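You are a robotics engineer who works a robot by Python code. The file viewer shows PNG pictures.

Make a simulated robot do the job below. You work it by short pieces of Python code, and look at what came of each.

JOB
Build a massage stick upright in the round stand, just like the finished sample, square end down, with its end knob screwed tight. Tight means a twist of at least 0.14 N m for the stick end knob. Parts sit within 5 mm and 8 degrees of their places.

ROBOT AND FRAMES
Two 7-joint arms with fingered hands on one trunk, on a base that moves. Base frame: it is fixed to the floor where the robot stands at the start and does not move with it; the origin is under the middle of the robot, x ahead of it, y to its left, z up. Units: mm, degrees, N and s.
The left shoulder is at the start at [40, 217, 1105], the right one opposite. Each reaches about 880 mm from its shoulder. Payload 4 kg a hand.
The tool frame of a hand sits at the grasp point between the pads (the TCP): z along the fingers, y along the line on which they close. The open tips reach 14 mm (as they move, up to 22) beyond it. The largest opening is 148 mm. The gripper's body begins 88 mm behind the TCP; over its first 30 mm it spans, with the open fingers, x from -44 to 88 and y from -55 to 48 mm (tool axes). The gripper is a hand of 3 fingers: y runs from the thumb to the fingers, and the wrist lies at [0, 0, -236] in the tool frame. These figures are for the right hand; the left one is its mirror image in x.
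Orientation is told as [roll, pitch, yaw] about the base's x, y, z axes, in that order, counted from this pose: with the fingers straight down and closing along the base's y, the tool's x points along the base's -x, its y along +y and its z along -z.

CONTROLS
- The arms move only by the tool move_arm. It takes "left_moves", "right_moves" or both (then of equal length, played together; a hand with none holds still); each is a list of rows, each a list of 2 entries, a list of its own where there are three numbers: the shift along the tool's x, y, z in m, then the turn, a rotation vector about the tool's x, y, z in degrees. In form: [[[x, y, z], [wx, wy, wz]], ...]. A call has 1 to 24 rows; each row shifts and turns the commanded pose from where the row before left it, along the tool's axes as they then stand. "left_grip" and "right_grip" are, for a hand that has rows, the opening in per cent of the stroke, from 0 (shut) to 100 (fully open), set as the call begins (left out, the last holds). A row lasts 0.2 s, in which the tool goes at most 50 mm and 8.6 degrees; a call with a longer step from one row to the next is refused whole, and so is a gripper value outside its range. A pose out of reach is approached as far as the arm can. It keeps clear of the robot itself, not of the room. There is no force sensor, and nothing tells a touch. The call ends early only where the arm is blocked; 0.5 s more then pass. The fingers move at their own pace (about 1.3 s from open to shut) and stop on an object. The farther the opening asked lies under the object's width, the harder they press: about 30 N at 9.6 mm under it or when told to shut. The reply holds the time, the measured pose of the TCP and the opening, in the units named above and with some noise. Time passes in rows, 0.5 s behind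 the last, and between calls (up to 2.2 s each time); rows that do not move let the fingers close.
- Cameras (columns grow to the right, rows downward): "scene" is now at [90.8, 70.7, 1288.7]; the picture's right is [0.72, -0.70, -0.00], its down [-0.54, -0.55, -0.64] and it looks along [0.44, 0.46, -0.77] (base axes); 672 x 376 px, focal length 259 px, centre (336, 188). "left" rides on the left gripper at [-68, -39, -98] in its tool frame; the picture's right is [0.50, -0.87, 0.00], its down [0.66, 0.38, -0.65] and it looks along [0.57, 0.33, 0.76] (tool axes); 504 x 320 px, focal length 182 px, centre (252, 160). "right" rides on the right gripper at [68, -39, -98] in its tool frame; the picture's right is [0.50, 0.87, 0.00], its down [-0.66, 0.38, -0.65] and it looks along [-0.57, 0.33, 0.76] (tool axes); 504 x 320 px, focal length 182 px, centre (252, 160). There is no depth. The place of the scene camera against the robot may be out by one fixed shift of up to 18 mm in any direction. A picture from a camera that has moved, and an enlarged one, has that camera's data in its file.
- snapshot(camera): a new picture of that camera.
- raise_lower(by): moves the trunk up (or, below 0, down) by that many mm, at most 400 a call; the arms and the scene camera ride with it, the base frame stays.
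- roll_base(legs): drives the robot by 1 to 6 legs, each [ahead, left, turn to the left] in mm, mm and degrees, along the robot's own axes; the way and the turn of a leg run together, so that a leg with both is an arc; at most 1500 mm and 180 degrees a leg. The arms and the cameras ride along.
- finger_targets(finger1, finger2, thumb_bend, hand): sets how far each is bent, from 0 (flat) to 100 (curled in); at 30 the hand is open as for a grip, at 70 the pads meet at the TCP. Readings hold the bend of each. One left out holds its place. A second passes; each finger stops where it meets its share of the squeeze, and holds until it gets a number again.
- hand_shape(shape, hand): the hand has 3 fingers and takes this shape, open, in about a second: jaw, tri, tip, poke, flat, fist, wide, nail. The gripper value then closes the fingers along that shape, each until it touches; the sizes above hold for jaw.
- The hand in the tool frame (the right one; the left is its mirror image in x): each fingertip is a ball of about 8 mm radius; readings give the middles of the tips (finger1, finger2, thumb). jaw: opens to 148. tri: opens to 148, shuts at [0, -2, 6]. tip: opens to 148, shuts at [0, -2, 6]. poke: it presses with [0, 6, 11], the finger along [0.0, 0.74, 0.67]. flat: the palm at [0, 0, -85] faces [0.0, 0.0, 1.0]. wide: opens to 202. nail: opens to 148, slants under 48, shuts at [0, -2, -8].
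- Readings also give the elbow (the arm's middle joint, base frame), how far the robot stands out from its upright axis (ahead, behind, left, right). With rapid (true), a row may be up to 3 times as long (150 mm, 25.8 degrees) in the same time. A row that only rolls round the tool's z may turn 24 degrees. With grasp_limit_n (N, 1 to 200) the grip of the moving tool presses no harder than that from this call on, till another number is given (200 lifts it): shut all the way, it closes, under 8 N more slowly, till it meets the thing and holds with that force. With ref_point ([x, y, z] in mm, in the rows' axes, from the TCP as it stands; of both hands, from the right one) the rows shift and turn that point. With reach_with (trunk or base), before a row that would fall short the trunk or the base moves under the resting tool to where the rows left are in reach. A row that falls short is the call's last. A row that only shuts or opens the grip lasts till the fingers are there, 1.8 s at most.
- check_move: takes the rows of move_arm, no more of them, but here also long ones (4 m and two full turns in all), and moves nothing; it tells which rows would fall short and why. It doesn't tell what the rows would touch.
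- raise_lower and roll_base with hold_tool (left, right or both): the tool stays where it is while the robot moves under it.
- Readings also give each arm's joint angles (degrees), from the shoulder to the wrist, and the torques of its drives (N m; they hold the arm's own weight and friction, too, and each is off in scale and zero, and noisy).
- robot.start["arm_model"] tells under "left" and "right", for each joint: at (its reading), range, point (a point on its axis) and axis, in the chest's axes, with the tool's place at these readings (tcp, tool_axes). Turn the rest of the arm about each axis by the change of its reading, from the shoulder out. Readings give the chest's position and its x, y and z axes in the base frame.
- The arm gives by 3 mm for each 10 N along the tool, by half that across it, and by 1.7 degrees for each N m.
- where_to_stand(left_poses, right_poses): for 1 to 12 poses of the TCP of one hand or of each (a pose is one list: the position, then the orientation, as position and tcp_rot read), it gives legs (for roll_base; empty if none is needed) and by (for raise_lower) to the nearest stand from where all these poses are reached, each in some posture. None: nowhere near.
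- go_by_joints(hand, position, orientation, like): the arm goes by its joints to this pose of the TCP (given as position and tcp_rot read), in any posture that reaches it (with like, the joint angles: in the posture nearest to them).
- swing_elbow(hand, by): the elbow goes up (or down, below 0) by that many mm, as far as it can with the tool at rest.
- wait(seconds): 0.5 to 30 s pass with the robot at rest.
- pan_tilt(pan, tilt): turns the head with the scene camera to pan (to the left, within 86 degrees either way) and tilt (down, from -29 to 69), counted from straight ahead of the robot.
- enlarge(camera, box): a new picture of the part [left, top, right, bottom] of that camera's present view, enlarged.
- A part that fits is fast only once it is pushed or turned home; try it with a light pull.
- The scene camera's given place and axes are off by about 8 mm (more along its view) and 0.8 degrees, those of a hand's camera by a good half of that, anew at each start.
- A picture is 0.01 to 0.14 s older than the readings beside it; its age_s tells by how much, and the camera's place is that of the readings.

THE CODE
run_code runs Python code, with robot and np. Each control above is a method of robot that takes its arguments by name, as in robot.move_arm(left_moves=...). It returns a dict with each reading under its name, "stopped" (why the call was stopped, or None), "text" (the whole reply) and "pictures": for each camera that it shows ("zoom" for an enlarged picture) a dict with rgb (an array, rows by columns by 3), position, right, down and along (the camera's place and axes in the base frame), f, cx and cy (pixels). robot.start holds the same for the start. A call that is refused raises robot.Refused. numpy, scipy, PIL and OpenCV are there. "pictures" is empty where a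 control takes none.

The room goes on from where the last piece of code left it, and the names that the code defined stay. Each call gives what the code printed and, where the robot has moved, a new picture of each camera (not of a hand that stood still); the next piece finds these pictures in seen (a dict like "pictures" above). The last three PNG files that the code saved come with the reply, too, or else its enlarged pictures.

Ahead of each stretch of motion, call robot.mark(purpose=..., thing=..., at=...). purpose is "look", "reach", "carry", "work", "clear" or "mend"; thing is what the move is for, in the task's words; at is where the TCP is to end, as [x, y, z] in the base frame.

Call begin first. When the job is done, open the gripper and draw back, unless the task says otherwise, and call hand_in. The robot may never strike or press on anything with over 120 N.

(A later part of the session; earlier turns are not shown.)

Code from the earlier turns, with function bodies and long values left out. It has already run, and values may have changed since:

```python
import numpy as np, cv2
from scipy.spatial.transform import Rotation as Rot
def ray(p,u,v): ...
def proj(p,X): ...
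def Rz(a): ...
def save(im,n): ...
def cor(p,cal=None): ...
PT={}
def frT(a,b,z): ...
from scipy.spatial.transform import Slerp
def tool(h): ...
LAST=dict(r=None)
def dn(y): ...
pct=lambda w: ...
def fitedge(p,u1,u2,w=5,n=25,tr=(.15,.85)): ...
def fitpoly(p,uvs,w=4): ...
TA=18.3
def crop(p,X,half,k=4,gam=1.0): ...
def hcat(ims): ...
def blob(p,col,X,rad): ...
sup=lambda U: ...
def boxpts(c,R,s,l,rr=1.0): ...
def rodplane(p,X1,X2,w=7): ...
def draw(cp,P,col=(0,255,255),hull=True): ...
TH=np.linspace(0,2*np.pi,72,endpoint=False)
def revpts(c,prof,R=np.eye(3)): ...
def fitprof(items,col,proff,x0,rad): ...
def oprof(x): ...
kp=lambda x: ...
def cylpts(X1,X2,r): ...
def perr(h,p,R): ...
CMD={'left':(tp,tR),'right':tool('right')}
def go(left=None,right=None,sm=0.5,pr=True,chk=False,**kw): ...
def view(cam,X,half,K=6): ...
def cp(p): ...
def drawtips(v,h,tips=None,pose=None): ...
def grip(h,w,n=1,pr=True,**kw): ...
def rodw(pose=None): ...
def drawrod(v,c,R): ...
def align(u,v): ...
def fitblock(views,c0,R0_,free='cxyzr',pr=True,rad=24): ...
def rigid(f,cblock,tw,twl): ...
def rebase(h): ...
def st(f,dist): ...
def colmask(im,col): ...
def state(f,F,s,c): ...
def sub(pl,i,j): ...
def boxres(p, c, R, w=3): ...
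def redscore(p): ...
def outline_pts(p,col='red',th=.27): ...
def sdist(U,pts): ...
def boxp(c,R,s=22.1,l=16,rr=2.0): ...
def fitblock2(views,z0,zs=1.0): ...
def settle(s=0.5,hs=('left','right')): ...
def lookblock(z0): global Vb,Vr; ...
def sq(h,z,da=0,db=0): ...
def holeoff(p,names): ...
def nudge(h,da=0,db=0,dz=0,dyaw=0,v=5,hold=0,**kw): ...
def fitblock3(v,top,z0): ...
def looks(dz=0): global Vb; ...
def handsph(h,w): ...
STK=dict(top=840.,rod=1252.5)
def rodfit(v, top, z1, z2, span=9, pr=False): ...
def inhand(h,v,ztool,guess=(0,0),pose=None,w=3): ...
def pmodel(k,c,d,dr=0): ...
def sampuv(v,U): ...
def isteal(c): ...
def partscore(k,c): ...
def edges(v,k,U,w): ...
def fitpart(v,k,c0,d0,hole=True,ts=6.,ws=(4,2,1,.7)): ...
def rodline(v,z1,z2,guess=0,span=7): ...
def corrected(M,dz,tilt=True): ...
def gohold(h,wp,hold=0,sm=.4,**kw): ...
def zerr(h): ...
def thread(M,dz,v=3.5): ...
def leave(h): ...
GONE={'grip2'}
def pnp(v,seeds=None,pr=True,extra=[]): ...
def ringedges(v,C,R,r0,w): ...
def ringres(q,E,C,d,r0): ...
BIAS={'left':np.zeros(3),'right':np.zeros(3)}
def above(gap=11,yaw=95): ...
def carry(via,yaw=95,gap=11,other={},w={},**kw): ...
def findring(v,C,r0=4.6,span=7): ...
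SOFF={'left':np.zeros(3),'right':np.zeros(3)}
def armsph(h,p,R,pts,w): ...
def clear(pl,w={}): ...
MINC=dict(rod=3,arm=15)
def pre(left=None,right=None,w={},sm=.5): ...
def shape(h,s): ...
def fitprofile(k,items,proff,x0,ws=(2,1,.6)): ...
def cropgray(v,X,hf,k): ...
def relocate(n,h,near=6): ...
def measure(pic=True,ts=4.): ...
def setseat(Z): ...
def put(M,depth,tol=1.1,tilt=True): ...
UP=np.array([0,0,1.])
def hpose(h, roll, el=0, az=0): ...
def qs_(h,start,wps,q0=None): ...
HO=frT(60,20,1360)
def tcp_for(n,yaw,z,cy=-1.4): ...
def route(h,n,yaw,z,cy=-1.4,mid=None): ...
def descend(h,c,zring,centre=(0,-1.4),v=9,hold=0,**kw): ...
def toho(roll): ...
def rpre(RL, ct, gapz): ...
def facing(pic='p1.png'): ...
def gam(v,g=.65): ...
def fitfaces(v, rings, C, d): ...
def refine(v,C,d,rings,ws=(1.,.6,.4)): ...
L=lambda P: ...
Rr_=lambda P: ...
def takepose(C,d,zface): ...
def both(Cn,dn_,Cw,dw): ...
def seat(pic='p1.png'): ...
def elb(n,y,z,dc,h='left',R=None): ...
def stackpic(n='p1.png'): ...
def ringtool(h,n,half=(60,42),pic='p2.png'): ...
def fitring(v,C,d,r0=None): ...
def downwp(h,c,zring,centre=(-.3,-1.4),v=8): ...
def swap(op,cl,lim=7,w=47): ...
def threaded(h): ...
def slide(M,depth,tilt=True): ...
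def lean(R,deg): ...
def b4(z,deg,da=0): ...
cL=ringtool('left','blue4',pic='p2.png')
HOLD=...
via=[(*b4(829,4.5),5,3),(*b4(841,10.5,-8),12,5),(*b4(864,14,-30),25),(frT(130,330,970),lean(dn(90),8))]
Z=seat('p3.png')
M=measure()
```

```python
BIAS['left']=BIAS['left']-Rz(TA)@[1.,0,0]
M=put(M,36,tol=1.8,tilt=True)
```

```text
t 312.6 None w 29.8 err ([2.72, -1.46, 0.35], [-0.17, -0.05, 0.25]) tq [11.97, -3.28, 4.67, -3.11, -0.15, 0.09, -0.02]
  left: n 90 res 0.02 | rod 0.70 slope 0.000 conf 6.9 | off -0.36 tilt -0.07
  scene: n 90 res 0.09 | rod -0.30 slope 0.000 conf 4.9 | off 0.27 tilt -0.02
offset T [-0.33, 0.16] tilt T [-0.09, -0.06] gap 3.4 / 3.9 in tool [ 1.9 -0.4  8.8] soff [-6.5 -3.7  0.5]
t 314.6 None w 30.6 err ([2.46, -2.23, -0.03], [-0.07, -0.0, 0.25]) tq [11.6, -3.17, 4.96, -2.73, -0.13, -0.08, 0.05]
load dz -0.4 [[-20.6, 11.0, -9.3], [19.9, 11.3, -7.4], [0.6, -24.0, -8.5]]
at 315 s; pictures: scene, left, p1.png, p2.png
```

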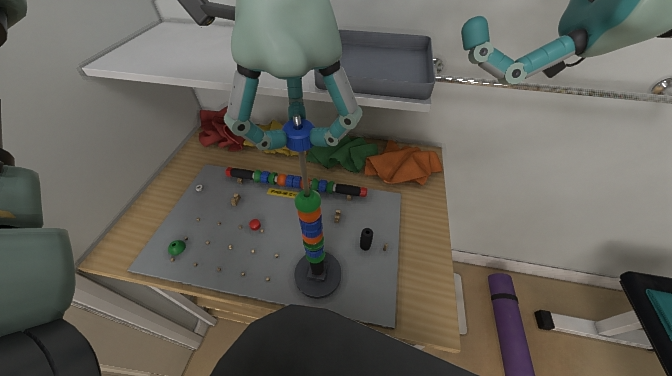

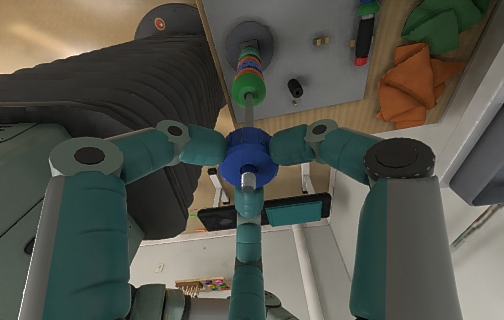

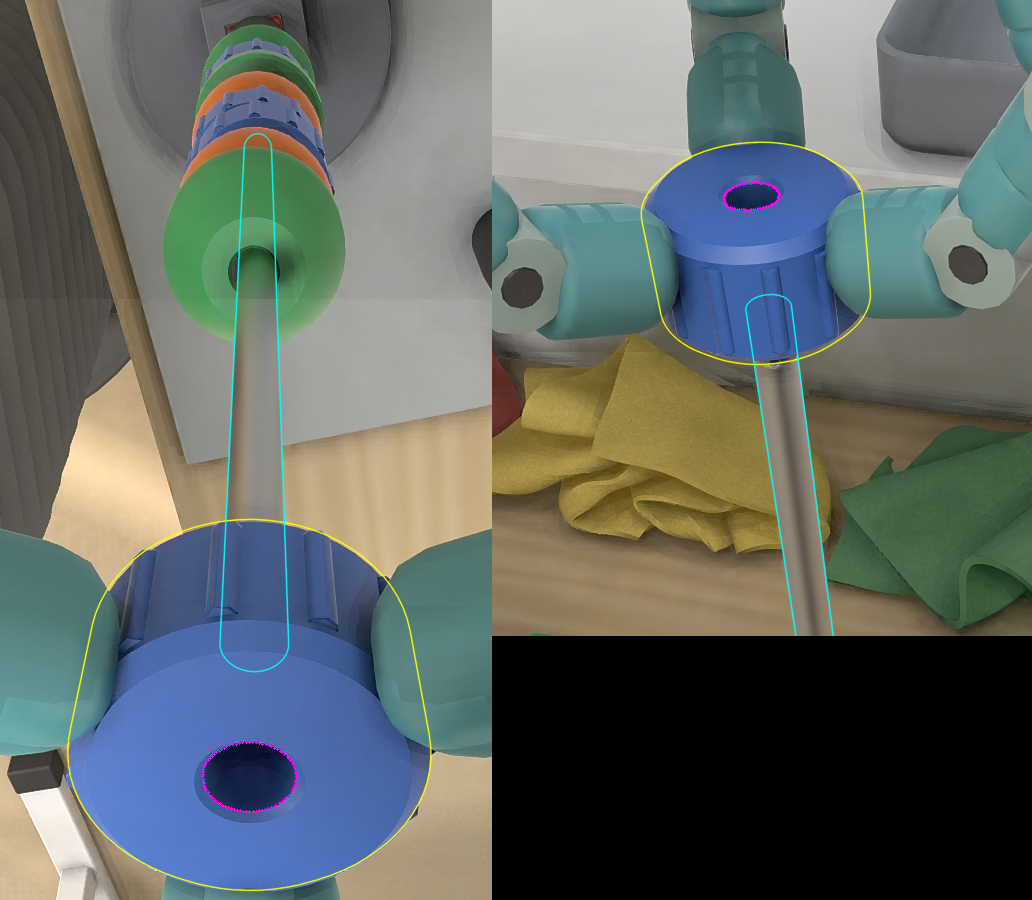

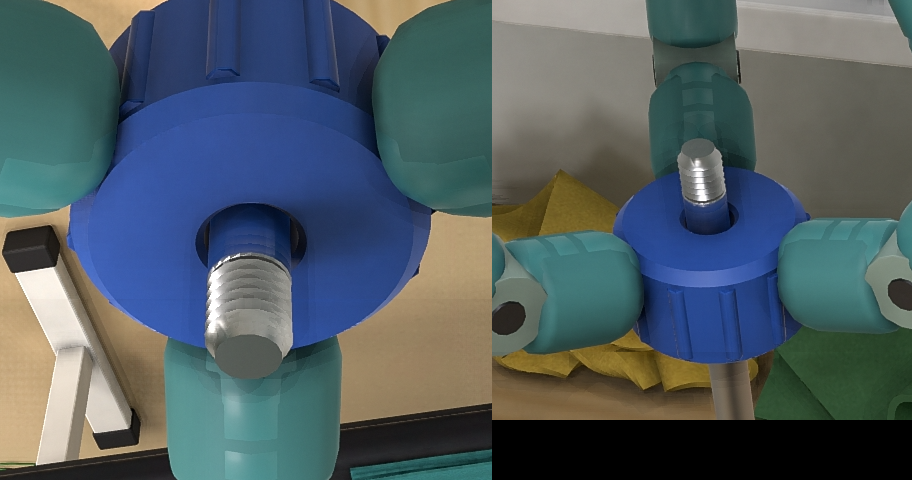

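```python
wL=route('left','green4',119.5,838,mid=np.array([10,160.]))
wL=wL[:-2]+[(frT(5,335,990),wL[-1][1]),(wL[-1][0]+[0,0,50],wL[-1][1]),wL[-1]]
if pre(wL,None,w={'left':47}):
    robot.mark(purpose='clear',thing='blue roller',at=wL[0][0].tolist())
    grip('left',47,2,pr=False);STK['top']=1141
    stackpic('p1.png')
    robot.mark(purpose='reach',thing='green cone',at=(wL[-1][0]-[0,0,29]).tolist())
    r=go(left=wL)
    cL=ringtool('left','green4',pic='p2.png')
```

```text
left 19 rows; clearance {'rod': (14, 1, 0), 'shelf': (155, 9, 10), 'wall': (33, 13, 21)} limit j3 0 end q [ 120.   99. -147.  112. -128.   79.   36.]
arm to arm 93 at row 1
t 320.6 stopped None chest z 1232.8
  left T [ -6.6 363.9 836.3] rot [0.2, 0.1, 138.0] w 48.1 q [  94.   96. -126.  113. -124.   72.   42.] elbowT [-229.   464.6 1213.7]
     tips [[-26.6, 15.1, -7.6], [26.9, 15.5, -7.9], [-0.6, -31.8, -8.9]] tq [4.34, -1.25, 5.48, 1.0, -0.07, 0.1, 0.06]
   left err ([-1.38, -1.77, -0.39], [-0.16, 0.04, 0.21])
green4 ring in tool [-2.5 -4.4  7.2] T [ -3.1 368.  830.4] res 0.024 tilt [ 0.2 -0.2]
at 321 s; pictures: scene, right, left, p1.png, p2.png
```

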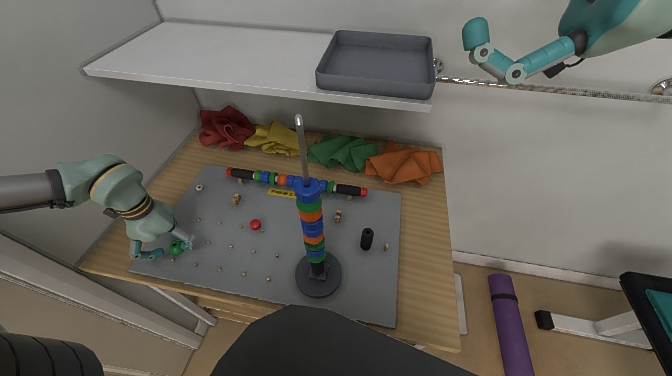

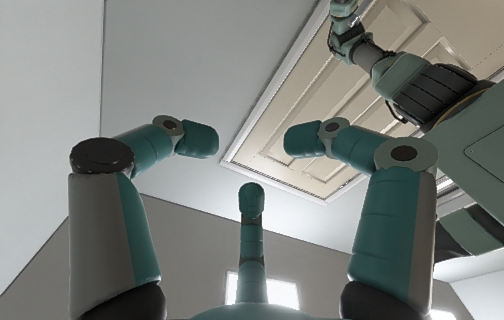

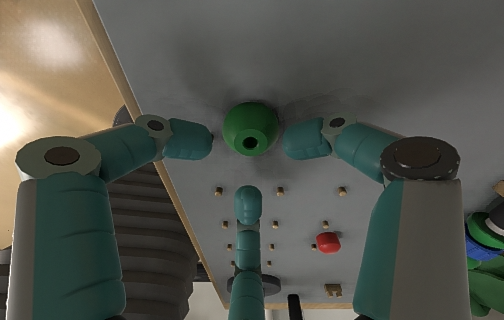

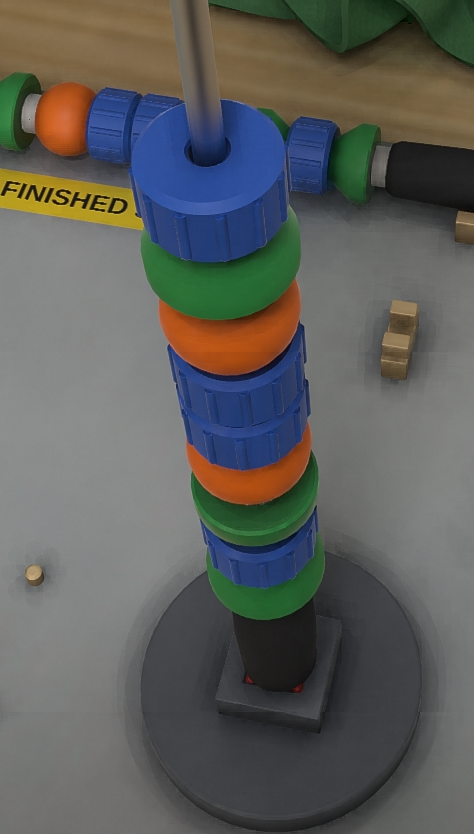

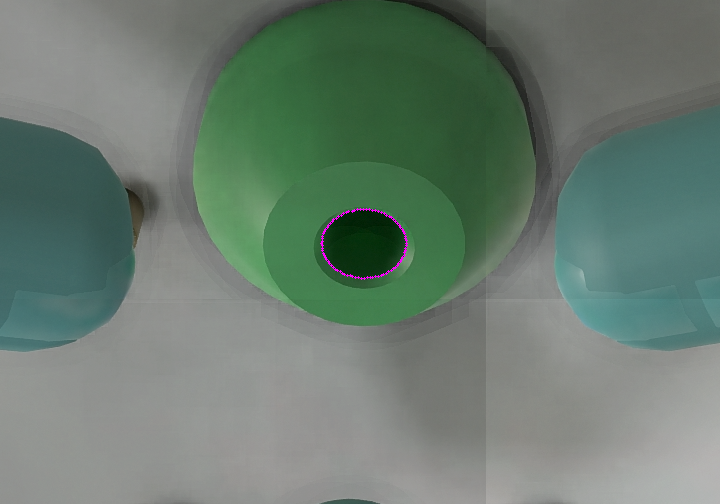

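```python
r=gohold('left',downwp('left',cL,-22.2,centre=(-.3,-1.4),v=7));print(r['left_fingertips'])
cL=ringtool('left','green4',pic='p2.png')
```

```text
t 322.5 None w 48.0 err ([-1.68, -2.13, -0.55], [-0.06, -0.02, 0.14]) tq [3.71, -0.67, 4.52, 0.43, 0.04, -0.13, 0.01]
[[-26.6, 15.1, -7.6], [26.9, 15.5, -7.9], [-0.6, -31.8, -8.9]]
green4 ring in tool [ -1.7  -1.9 -21. ] T [ -3.7 369.  829.1] res 0.017 tilt [ 0.3 -0.6]
at 323 s; pictures: scene, left, p2.png
```

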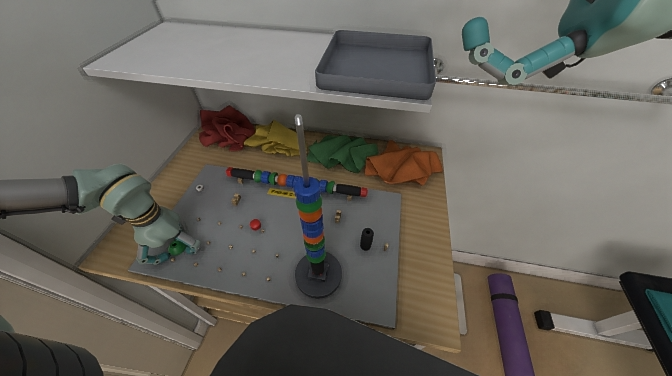

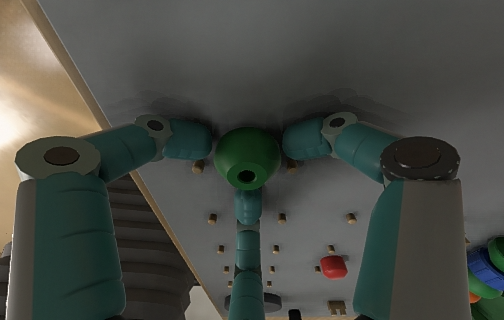

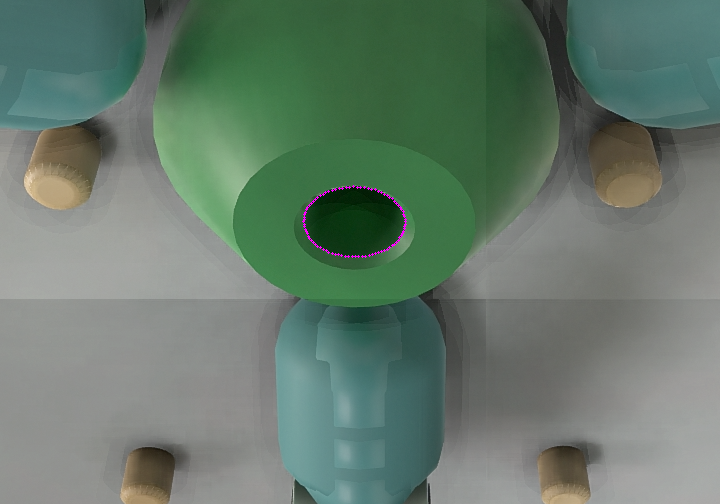

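```python
r=grip('left',0,8,grasp_limit_n=7)
HOLD=HL=dict(h='left',kind='green',ztop=cL[2],name='green cone');Z=seat('p3.png');setseat(Z)
if r['left_grip_width']<35.7 and Z['ct'][2]<-21 and np.hypot(*Z['dt'][:2])<.04:
    robot.mark(purpose='carry',thing='green cone (to turn it over)',at=HO.tolist())
    p,R=CMD['left'];r=gohold('left',[(p+[0,0,2.5],R,1.3),(p+[0,0,26],R,8)]);print(r['left_fingertips'])
    Z=seat('p3.png');setseat(Z);GONE.add('green4')
    def toho(roll):
        p,R=CMD['left'];RL=hpose('left',roll);sl=Slerp([0,1],Rot.from_matrix([R,RL]))
        return [(p+[0,0,35],R,25),(frT(55,230,1030),sl(.25).as_matrix(),40,6),(frT(80,115,1230),sl(.62).as_matrix(),40,6),(frT(68,55,1325),sl(.88).as_matrix(),40,6),(HO,RL,30,5)]
    wL=toho(60);wR=[(*rpre(wL[-1][1],Z['ct'],20),8)];print(pre(wL,wR))
```

```text
t 324.5 stopped None chest z 1232.8
  left T [ -4.1 365.5 807.7] rot [0.2, 0.1, 138.0] w 35.3 q [  91.   92. -129.  110. -122.   63.   46.] elbowT [-205.9  465.  1215.5]
     tips [[-21.3, 11.8, -8.9], [20.7, 11.3, -9.1], [-0.3, -24.9, -9.1]] tq [4.42, 0.23, 5.26, 0.95, -0.05, 0.01, 0.03]
   err ([-1.06, -3.28, -0.73], [-0.15, 0.03, 0.29]) bend [66.0, 66.0, 54.0]
green ring: top in tool [  1.6  -1.1 -22.1] tilt [ 0.7 -0.1] res 0.015
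t 326.5 None w 35.3 err ([-1.52, -2.52, -0.11], [-0.16, -0.01, 0.25]) tq [3.54, 0.04, 5.7, 1.02, -0.11, 0.09, 0.05]
[[-21.3, 11.8, -8.9], [20.7, 11.3, -9.1], [-0.3, -24.9, -9.1]]
green ring: top in tool [  1.6  -1.2 -22.1] tilt [ 0.7 -0.1] res 0.013
left 22 rows; clearance {'rod': (93, 17, 4), 'shelf': (102, 11, 10), 'wall': (26, 3, 21)} limit j3 23 end q [110.  80. -87. 116. -20.  51.  74.]
right 22 rows; clearance {'rod': (58, 21, 2), 'shelf': (142, 10, 15), 'wall': (572, 21, 0)} limit j4 39 end q [ 87.  16. -62. 103. -66.  36.  55.]
arm to arm 17 at row 21
True
at 327 s; pictures: scene, left, p3.png
```

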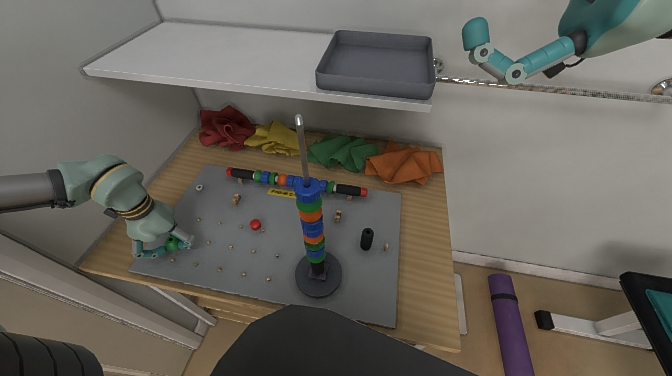

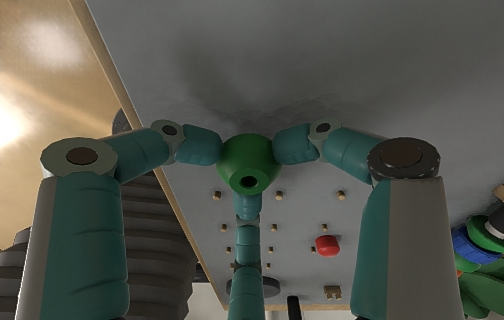

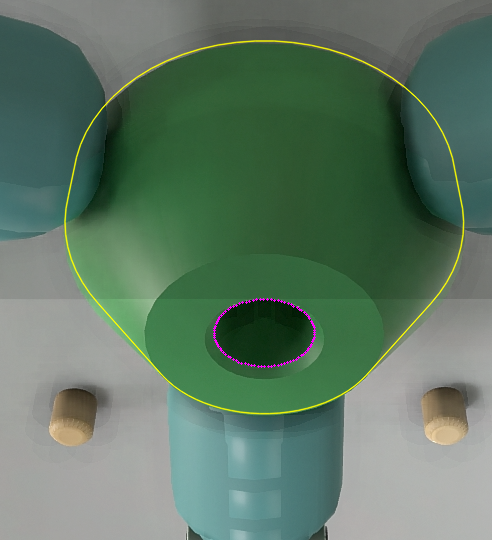

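```python
r=go(left=wL,right=wR)
def findring3(v,C,d,span=8):
    q=cor(v);Ra=align(UP,d+[1e-7,0,0]);u=proj(q,C);sc=q['f']/((C-q['position'])@q['along']);th=TH[::2];D=np.c_[np.cos(th),np.sin(th),0*th]@Ra.T
    Ui=proj(q,C+D*3.6)-u;Uo=proj(q,C+D*5.9)-u;g=np.arange(-span*sc,span*sc,1.5);G=np.stack(np.meshgrid(g,g),-1).reshape(-1,1,2)+u
    ci,co=sampuv(v,G+Ui),sampuv(v,G+Uo);s=np.clip(np.log(co.sum(-1)+20)-np.log(ci.sum(-1)+20),-.3,.35)*~isteal(ci)*~isteal(co);b=G[s.mean(1).argmax(),0];o,dd=ray(q,*b);return o+dd*((C-o)@dd)
def facing(pic='p1.png'):
    pl,Rl=tool('left');pr_,Rr=tool('right');d0=Rl@HOLD['d'];c0=pl+Rl@(HOLD['c']+HOLD['d']*19.3)
    v=view('left',pl+Rl@[0,0,-14],(41,45));C,d,e,E1=fitring(v,findring3(v,c0,d0,4),d0);print('left: ring',Rl.T@(C-pl),np.degrees(Rl.T@d)[:2],'res %.3f'%e)
    Cw=C-d*18.6;w=view('right',Cw,(41,45));C2,d2,e2,E2=fitring(w,findring3(w,Cw,-d),-d);ct,dt=Rr.T@(C2-pr_),Rr.T@d2
    print('right: ring',ct,'tilt',np.degrees(dt[:2]),'res %.3f'%e2,'| expected',Rr.T@(Cw-pr_),np.degrees(Rr.T@-d)[:2])
    a,b=gam(w,.7),gam(v,.7);draw(a,pmodel('neerg',C2-d2*19.3,d2)[0],(255,255,0));draw(b,pmodel('green',C-d*19.3,d)[0],(255,255,0))
    for im,EE in((a,E2),(b,E1)):
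        for e_ in EE: cv2.circle(im['rgb'],tuple(int(x) for x in e_),1,(255,0,255),-1)
    save(cv2.resize(hcat([a,b]),None,fx=1.4,fy=1.4),pic);return C2,d2,-d,e2,e
C2,d2,dl,e2,e1=facing()
```

```text
t 332.3 stopped None chest z 1231.6
  left T [  61.7   16.7 1360.4] rot [90.1, 29.9, -161.3] w 34.0 q [105.  80. -80. 118. -22.  49.  78.] elbowT [-130.5  435.4 1260.6]
     tips [[-21.3, 11.8, -8.9], [20.8, 10.6, -8.9], [-0.2, -26.5, -8.2]] tq [7.89, -2.3, 6.22, -1.07, 0.55, -0.31, 0.05]
  right T [  62.1   -0.5 1359.2] rot [89.1, -89.7, 19.3] w 48.1 q [ 88.  17. -62. 104. -65.  35.  56.] elbowT [ -32.4 -466.4 1234.3]
     tips [[27.4, 15.5, -8.8], [-27.6, 16.5, -8.1], [-0.3, -32.1, -8.0]] tq [21.55, -0.89, 6.68, 0.67, 0.22, -0.86, -0.04]
   left err ([-1.0, -5.03, -0.11], [-0.05, 0.09, 0.35])
   right err ([0.85, -0.29, -1.99], [0.03, 0.17, 0.06])
left: ring [  2.   -2.3 -21.2] [ 1.1 -1.5] res 0.014
right: ring [-1.7 -0.6 15.1] tilt [-2.   1.8] res 0.018 | expected [-1.4  0.1 17.9] [-0.8  1.4]
at 332 s; pictures: scene, right, left, p1.png
```

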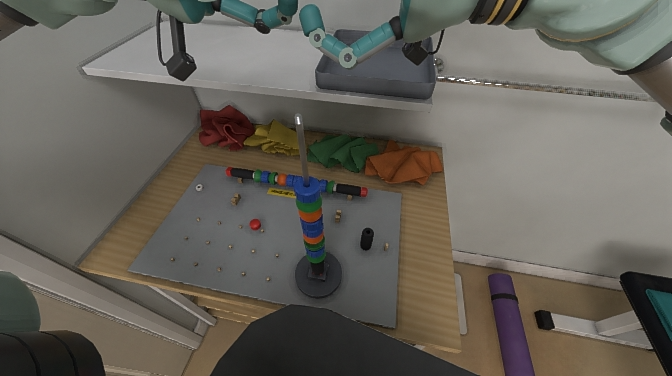

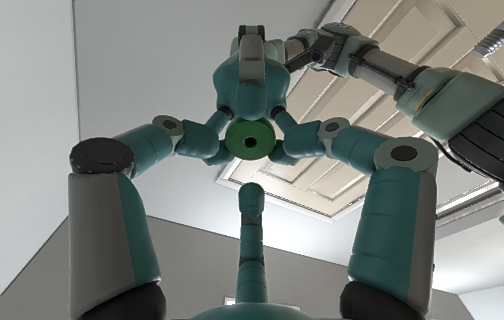

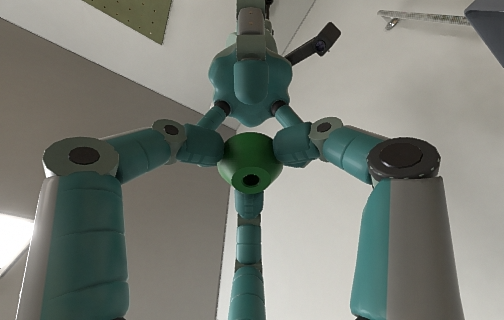

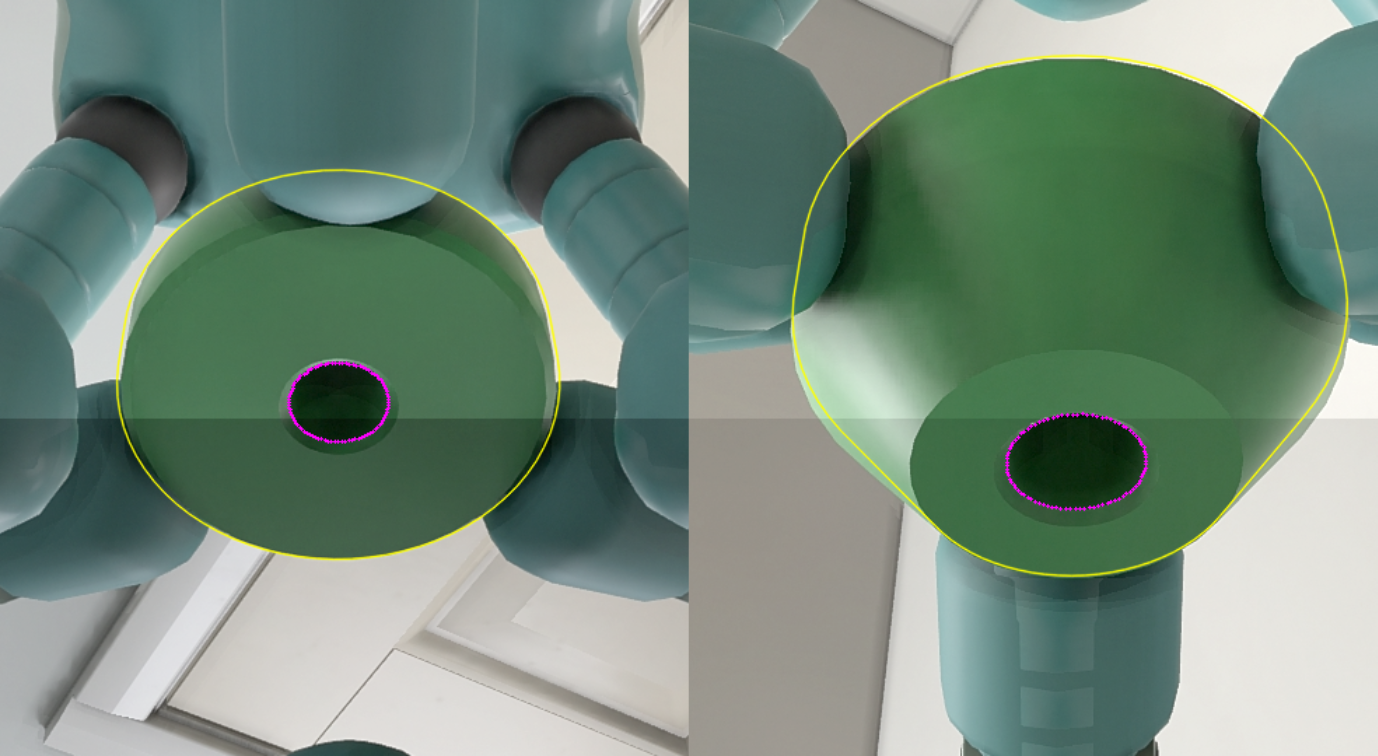

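```python
dm=(d2+dl);dm/=np.linalg.norm(dm)
wR=[(*takepose(C2,dm,2),9,4),(*takepose(C2,dm,-12.4),8)]
robot.mark(purpose='reach',thing='green cone (from the wide side)',at=wR[-1][0].tolist())
r=gohold('right',wR)
pr_,Rr=tool('right');vr=view('right',C2,(41,45));C,d,e,E=fitring(vr,findring3(vr,C2,dm,4),dm);ct=Rr.T@(C-pr_);print(ct,np.degrees(Rr.T@d)[:2],e)
if abs(ct[2]+12.3)<1.3 and np.hypot(ct[0],ct[1]+1.4)<2.2 and e<.04:
    r=grip('right',0,5,grasp_limit_n=7)
    HOLD=HR=dict(h='right',kind='neerg',ztop=-13.,name='green cone, wide end up');Z=seat('p2.png')
    if 33.5<r['right_grip_width']<36.5 and Z['ct'][2]<-11.5:
        robot.mark(purpose='clear',thing='green cone',at=(CMD['left'][0]+CMD['left'][1]@[0,0,-50]).tolist())
        grip('left',47,2,pr=False);Z=seat('p3.png');setseat(Z);print(LAST['r']['right_fingertips'],LAST['r']['right_grip_width'],LAST['r']['left_grip_width'])
```

```text
t 334.1 None w 48.1 err ([3.37, 1.35, -1.54], [-0.11, 0.0, 0.16]) tq [21.62, -1.78, 6.53, 0.02, 0.11, -1.01, 0.03]
[ -0.   -0.6 -12.6] [ 1.  -1.4] 0.02209738246568227
t 335.7 stopped None chest z 1231.6
  right T [  61.4   29.5 1360.1] rot [2.8, -88.5, 104.2] w 35.2 q [ 92.  14. -66. 103. -68.  30.  62.] elbowT [ -27.3 -455.  1254.6]
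     tips [[21.7, 11.6, -9.4], [-20.6, 12.1, -8.9], [-0.1, -26.1, -9.0]] tq [21.92, -0.75, 7.33, -0.16, 0.31, -1.03, 0.0]
   err ([3.39, 1.53, -1.46], [-0.12, 0.02, 0.2]) bend [66.0, 66.0, 53.0]
neerg ring: top in tool [ -0.1  -0.3 -13.1] tilt [ 1.5 -1.9] res 0.018
neerg ring: top in tool [  0.   -0.4 -13.3] tilt [ 1.5 -2. ] res 0.020
[[21.7, 11.6, -9.4], [-20.6, 12.1, -8.9], [-0.1, -26.1, -9.0]] 35.1 47.6
at 337 s; pictures: scene, right, left, p2.png, p3.png
```

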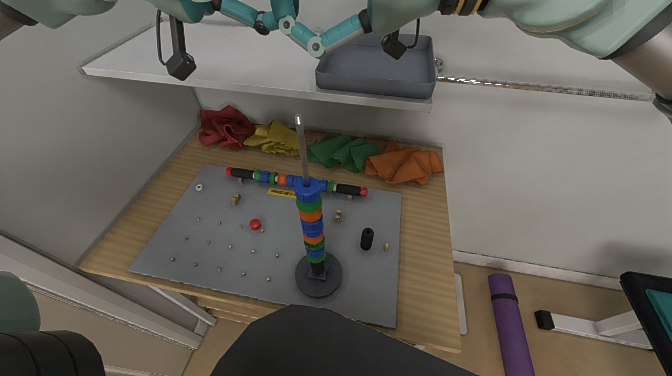

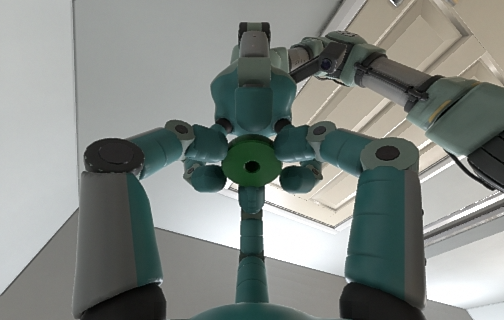

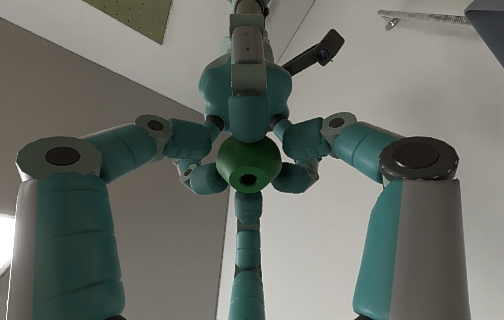

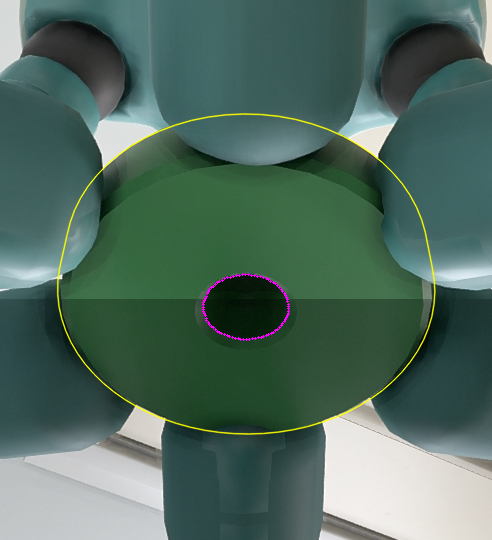

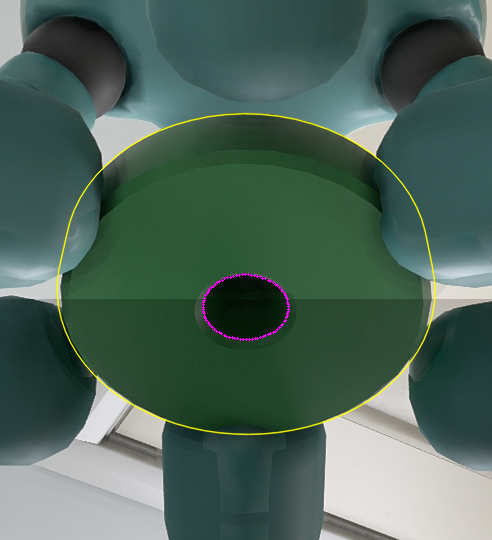

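```python
PT['spacer4']=frT(188.5,416.5,818)
p,R=CMD['left'];zl=R[:,2];pt,Rt=tcp_for('spacer4',90,829);sl=Slerp([0,1],Rot.from_matrix([R,Rt]))
wL=[(p-zl*22,R,8),(frT(75,105,1290),sl(.25).as_matrix(),40,6),(frT(90,225,1110),sl(.7).as_matrix()),(frT(140,375,915),lean(Rt,5)),(pt+Rz(TA)@[-12,-5,22],lean(Rt,3),35),(pt,Rt,20)]
p,R=CMD['right'];pa,Ra=above(10,108);sl=Slerp([0,1],Rot.from_matrix([R,Ra]))
wR=[(p+zl*32,R,12),(frT(30,-35,1335),sl(.5).as_matrix(),40,7),(pa+[0,0,18],Ra,40,7),(pa+[0,0,2],Ra,10),(pa,Ra,4)]
MINC['arm']=3;ok=pre(wL,wR);MINC['arm']=15
if ok:
    robot.mark(purpose='carry',thing=HOLD['name'],at=pa.tolist())
    r=go(left=wL,right=wR);M=measure()
```

```text
left 25 rows; clearance {'rod': (101, 0, 9), 'shelf': (25, 24, 14), 'wall': (56, 18, 21)} limit j4 28 end q [  77.   67. -107.   59. -100.   74.  -19.]
right 21 rows; clearance {'rod': (23, 20, 8), 'shelf': (147, 0, 15), 'wall': (516, 18, 6)} limit j2 10 end q [137. -13. -95.  74. -78. 108.  21.]
arm to arm 10 at row 0
t 343.7 stopped None chest z 1233.2
  left T [186.5 414.  828. ] rot [0.2, 0.0, 108.5] w 47.6 q [  78.   68. -108.   62. -100.   74.  -17.] elbowT [ -65.4  396.9 1192.5]
     tips [[-27.3, 15.9, -8.4], [26.9, 14.9, -8.9], [-0.3, -30.5, -7.8]] tq [12.17, 3.26, 5.06, -1.35, 0.05, 0.09, -0.04]
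  right T [  -3.2    1.3 1267.2] rot [-1.8, 1.3, 126.2] w 34.3 q [137. -12. -95.  76. -78. 107.  22.] elbowT [-111.2 -259.4 1490.1]
     tips [[21.8, 12.3, -8.5], [-20.6, 12.1, -8.9], [0.3, -26.3, -7.5]] tq [15.76, 7.58, 4.38, -5.6, -0.01, 0.08, 0.03]
   left err ([-1.25, -3.03, -0.95], [-0.02, 0.33, 0.34])
   right err ([1.34, 0.01, 0.18], [0.13, 0.35, -0.0])
  right: n 90 res 0.02 | rod -1.23 slope 0.002 conf 8.0 | off 1.69 tilt -1.35
  scene: n 90 res 0.16 | rod -0.40 slope 0.000 conf 4.9 | off 0.25 tilt 1.25
offset T [-1.98, -0.48] tilt T [0.38, 1.48] gap 9.9 / 10.0 in tool [0.1 0.1 6.3] soff [-7.1 -3.8  0.1]
at 344 s; pictures: scene, right, left, p1.png
```

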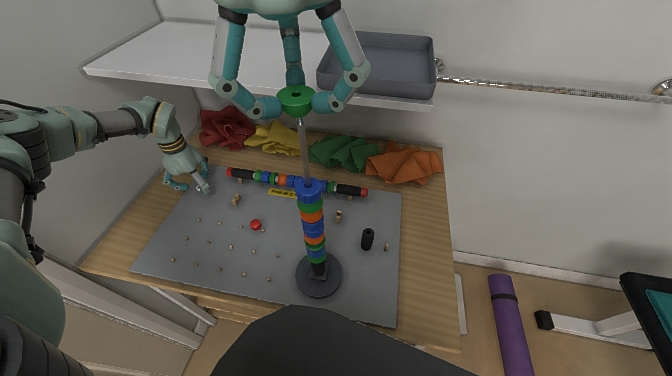

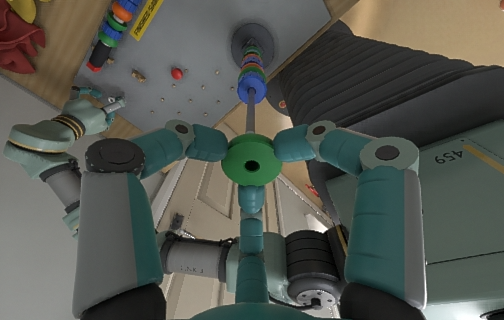

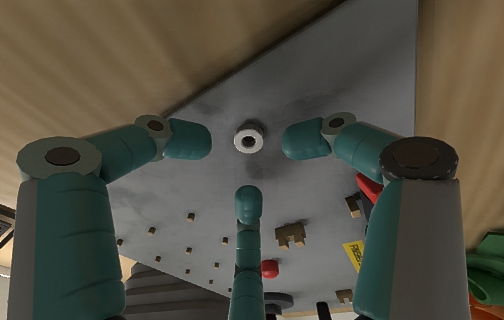

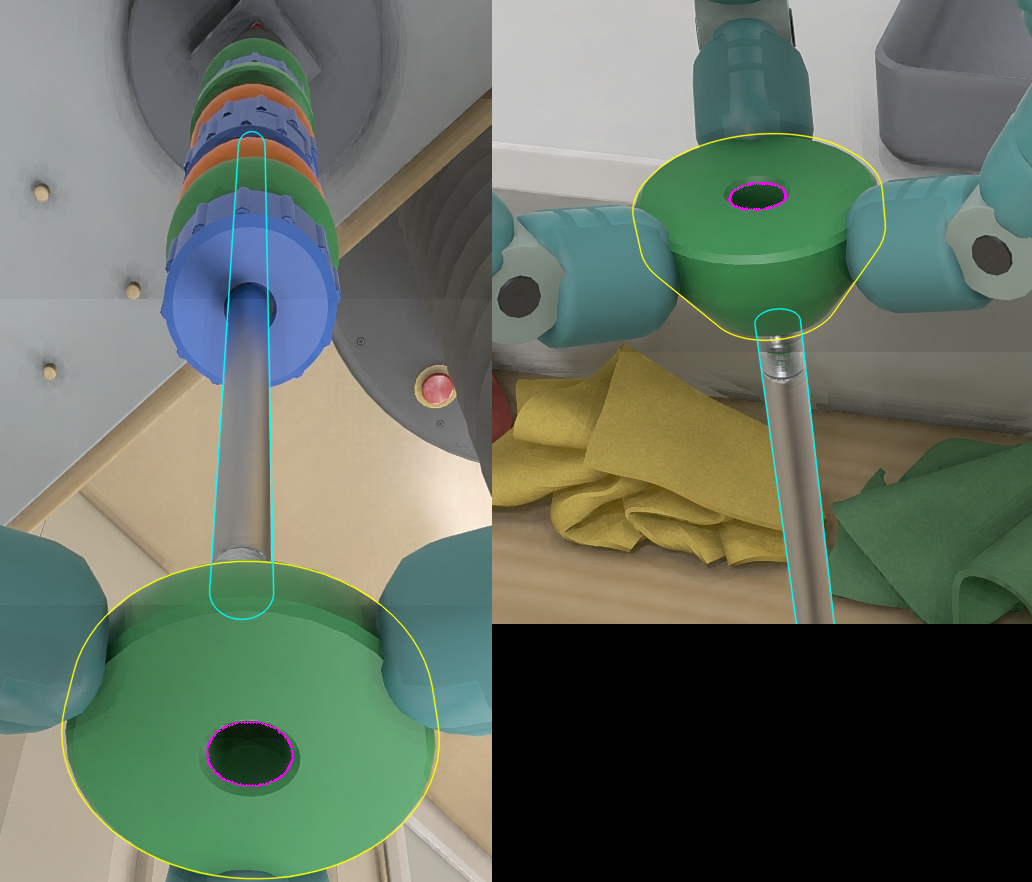

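```python
BIAS['right']=BIAS['right']-M['off']*.5
M=put(M,36,tol=1.8,tilt=False)
cL=ringtool('left','spacer4',pic='p3.png')
```

```text
t 344.9 None w 34.3 err ([0.81, 2.33, -0.02], [0.19, 0.41, -0.04]) tq [15.36, 7.56, 4.59, -5.06, -0.04, -0.02, 0.03]
  right: n 90 res 0.02 | rod -1.80 slope 0.000 conf 7.1 | off -0.87 tilt -1.26
  scene: n 90 res 0.15 | rod -0.40 slope 0.000 conf 4.5 | off 1.11 tilt 1.14
offset T [-0.04, 1.17] tilt T [0.35, 1.35] gap 5.3 / 6.1 in tool [0.1 0.1 6.3] soff [-6.9 -5.   0.8]
t 346.9 None w 34.3 err ([1.4, 0.04, -0.52], [0.19, 0.32, 0.08]) tq [15.77, 7.55, 4.62, -5.08, -0.04, -0.06, 0.09]
load dz -0.5 [[21.8, 12.3, -8.5], [-20.6, 12.1, -8.9], [0.3, -26.3, -7.5]]
spacer4 ring in tool [-2.3 -2.5 10.1] T [188.6 415.6 818.1] res 0.016 tilt [ 0.  -0.3]
at 347 s; pictures: scene, right, p1.png, p2.png, p3.png
```

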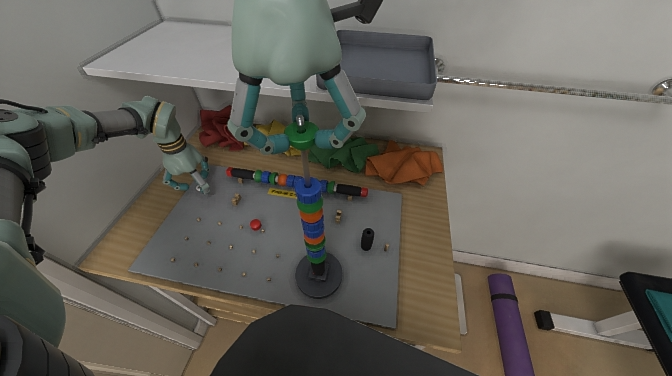

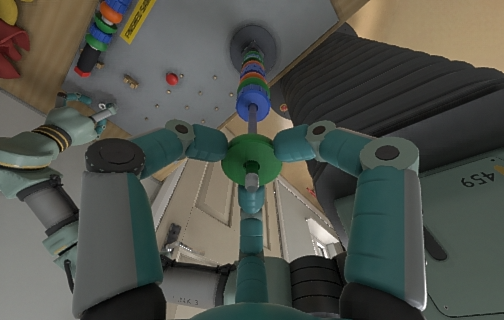

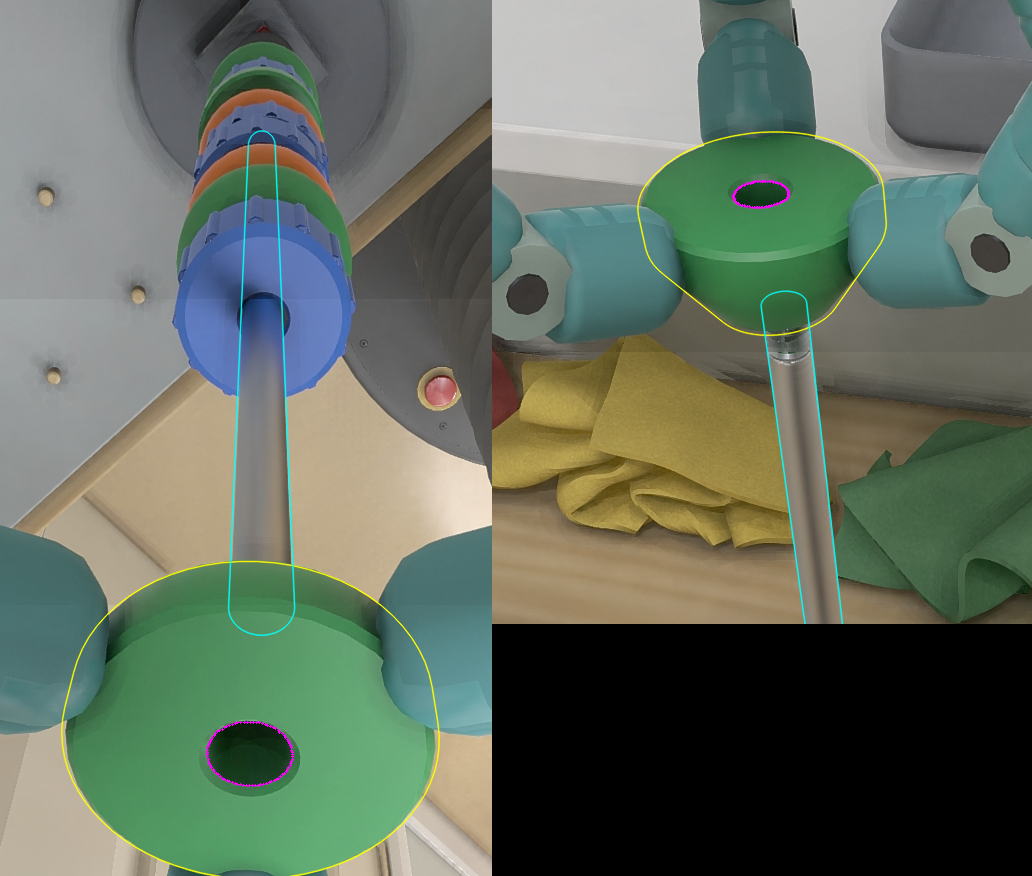

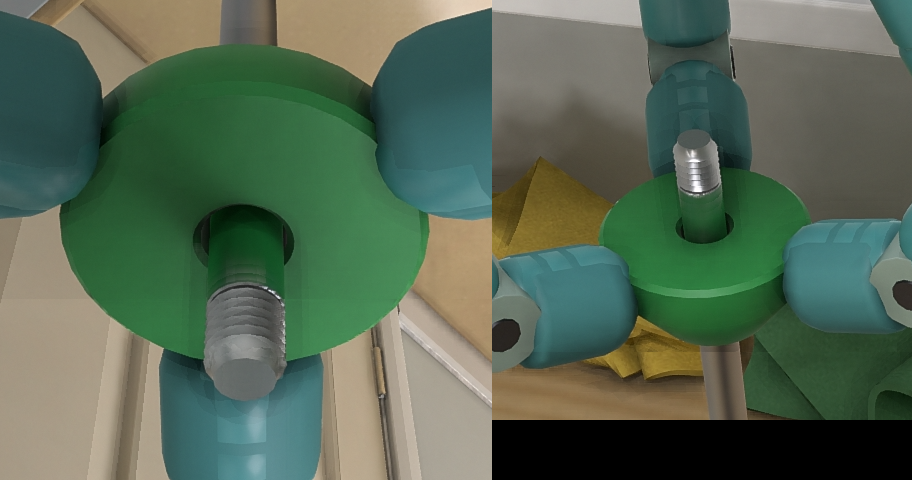

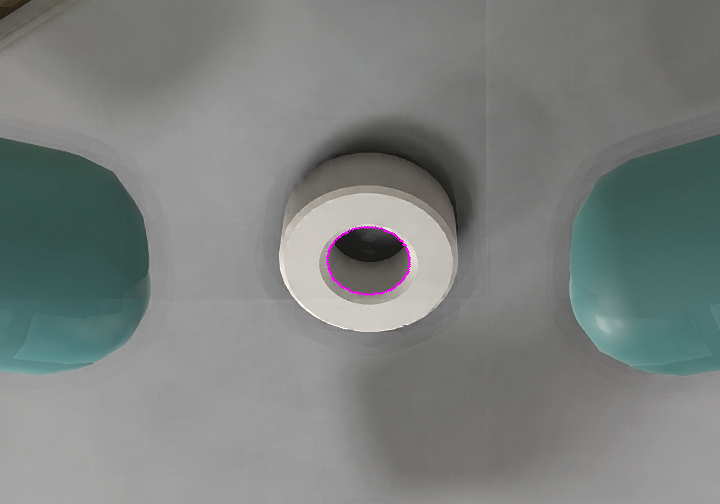

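```python
wR=route('right','grip1',108,895,mid=np.array([75,-95.]))
wL=downwp('left',cL,-10.3,centre=(-.2,-1.0),v=3)
if pre(wL,wR,w={'right':47,'left':28}):
    robot.mark(purpose='clear',thing='green cone',at=wR[0][0].tolist())
    grip('right',47,2,pr=False);STK['top']=1161
    stackpic('p1.png')
    robot.mark(purpose='reach',thing='spacer (left hand), grip (right hand)',at=wL[-1][0].tolist())
    r=go(left=wL,right=wR,left_grip=pct(28))
    cL=ringtool('left','spacer4',pic='p2.png');cR=ringtool('right','grip1',pic='p3.png')
```

```text
left 11 rows; clearance {'rod': (298, 16, 21), 'shelf': (25, 0, 14), 'wall': (71, 5, 15)} limit j3 39 end q [  74.   65. -107.   56.  -97.   71.  -20.]
right 17 rows; clearance {'rod': (16, 0, 8), 'shelf': (58, 11, 15), 'wall': (530, 0, 6)} limit j2 11 end q [  96.   -5. -118.   85. -101.   73.   36.]
arm to arm 271 at row 0
t 351.9 stopped None chest z 1232.4
  left T [187.8 416.  808.6] rot [0.2, 0.0, 108.5] w 28.8 q [  75.   66. -107.   59.  -98.   71.  -18.] elbowT [ -61.7  389.6 1180.2]
     tips [[-19.4, 10.7, -8.6], [19.0, 10.6, -9.1], [0.0, -22.6, -7.7]] tq [10.9, 4.48, 4.49, -1.49, -0.1, -0.09, -0.01]
  right T [ 91.1 -97.7 894. ] rot [-0.1, 0.1, 126.3] w 47.9 q [  96.   -5. -118.   86. -102.   74.   38.] elbowT [  -0.1 -335.4 1255.3]
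     tips [[27.4, 15.2, -8.3], [-25.9, 15.1, -8.0], [-0.1, -32.8, -8.9]] tq [22.31, -0.55, 5.37, -1.57, -0.05, -0.06, 0.03]
   left err ([-0.64, -3.86, -0.54], [-0.15, 0.31, 0.15])
   right err ([-1.09, 1.73, -0.8], [-0.13, -0.08, -0.06])
spacer4 ring in tool [-0.9 -1.4 -9.4] T [189.5 415.6 817.5] res 0.016 tilt [-0.2 -0.9]
grip1 ring in tool [ 1.4 -2.6 11. ] T [ 95.  -98.7 883.3] res 0.024 tilt [-0.7  0.3]
at 352 s; pictures: scene, right, left, p1.png, p2.png, p3.png
```

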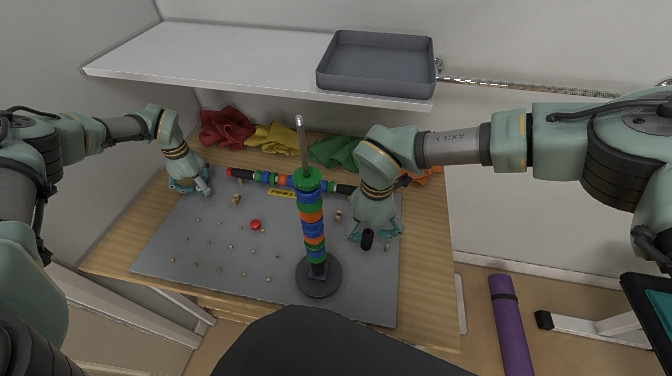

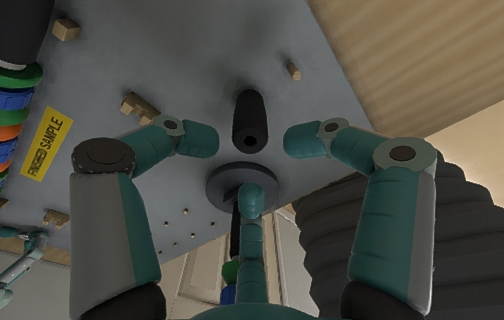

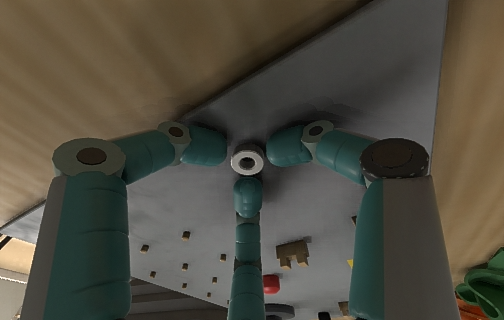

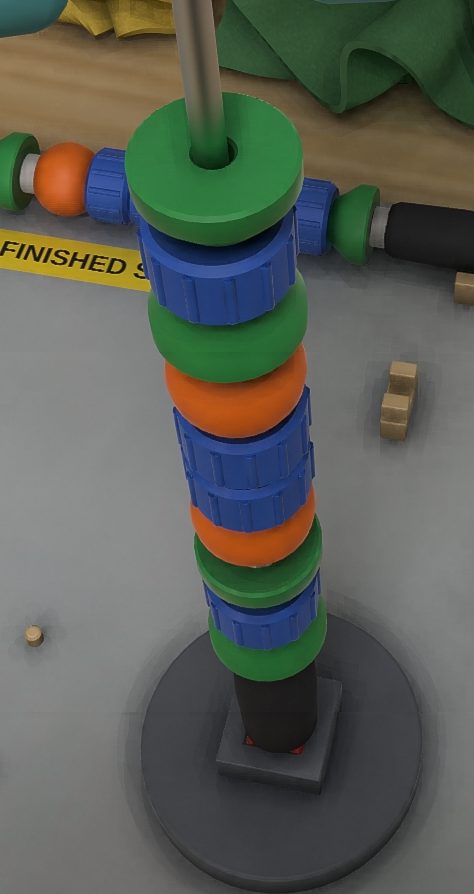

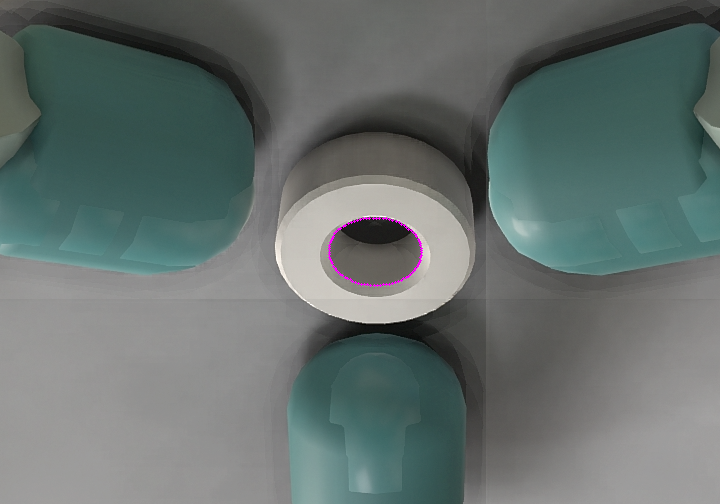

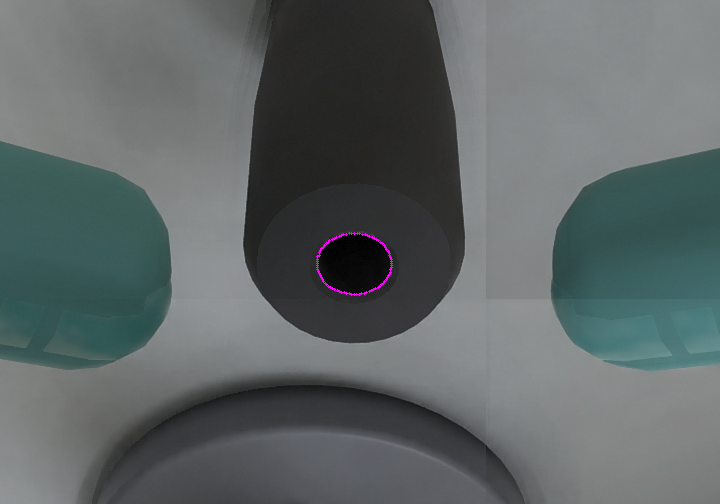

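```python
r=grip('left',0,6,grasp_limit_n=5.5)
HOLD=HL=dict(h='left',kind='spacer',ztop=-10,name='spacer');Z=seat('p3.png');setseat(Z);GONE.add('spacer4')
if Z['e']<.05 and np.hypot(*Z['dt'][:2])<.06 and Z['ct'][2]<-9:
    p,R=CMD['left'];wR=downwp('right',cR,-30,centre=(-.2,-1.2),v=7)
    M=carry([(p+[0,0,2.5],R,1.3),(p+[0,0,19],R,8),(frT(160,400,872),R,28),(frT(115,330,975),dn(95))],yaw=108,gap=8,other=dict(right=wR))
```

```text
t 353.5 stopped None chest z 1232.4
  left T [187.9 416.  808.1] rot [0.2, 0.1, 108.5] w 16.3 q [  75.   66. -107.   59.  -98.   71.  -18.] elbowT [ -62.1  392.  1181.4]
     tips [[-13.3, 7.3, -8.8], [13.7, 7.8, -9.5], [0.1, -15.6, -9.3]] tq [11.57, 4.9, 4.79, -1.48, -0.03, 0.05, -0.03]
   err ([-1.23, -4.75, -1.36], [-0.03, 0.36, 0.19]) bend [72.0, 71.0, 59.0]
spacer ring: top in tool [  1.4  -0.4 -10.1] tilt [1.3 0.4] res 0.017
left 24 rows; clearance {'rod': (8, 22, 0), 'shelf': (21, 6, 14), 'wall': (49, 10, 21)} limit j4 24 end q [ 121.   41.  -76.  117. -102.  135.   64.]
right 10 rows; clearance {'rod': (41, 1, 6), 'shelf': (92, 4, 14), 'wall': (631, 2, 6)} limit j2 17 end q [  91.   -6. -120.   81. -104.   71.   37.]
arm to arm 150 at row 23
t 360.1 None w 15.5 q [ 121.   40.  -76.  117. -101.  134.   66.] err ([1.23, -3.78, -0.26], [-0.02, 0.18, 0.19])
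  left: n 89 res 0.02 | rod 0.50 slope 0.000 conf 6.3 | off 0.27 tilt 2.03
  scene: n 90 res 0.17 | rod -0.40 slope 0.000 conf 5.3 | off -1.95 tilt 0.40
offset T [-0.26, -2.19] tilt T [2.43, 1.38] gap 7.3 / 8.7 in tool [ 1.7 -0.5 -2.3] soff [-7.1 -2.9  1.4]
at 360 s; pictures: scene, right, left, p3.png, p1.png
```

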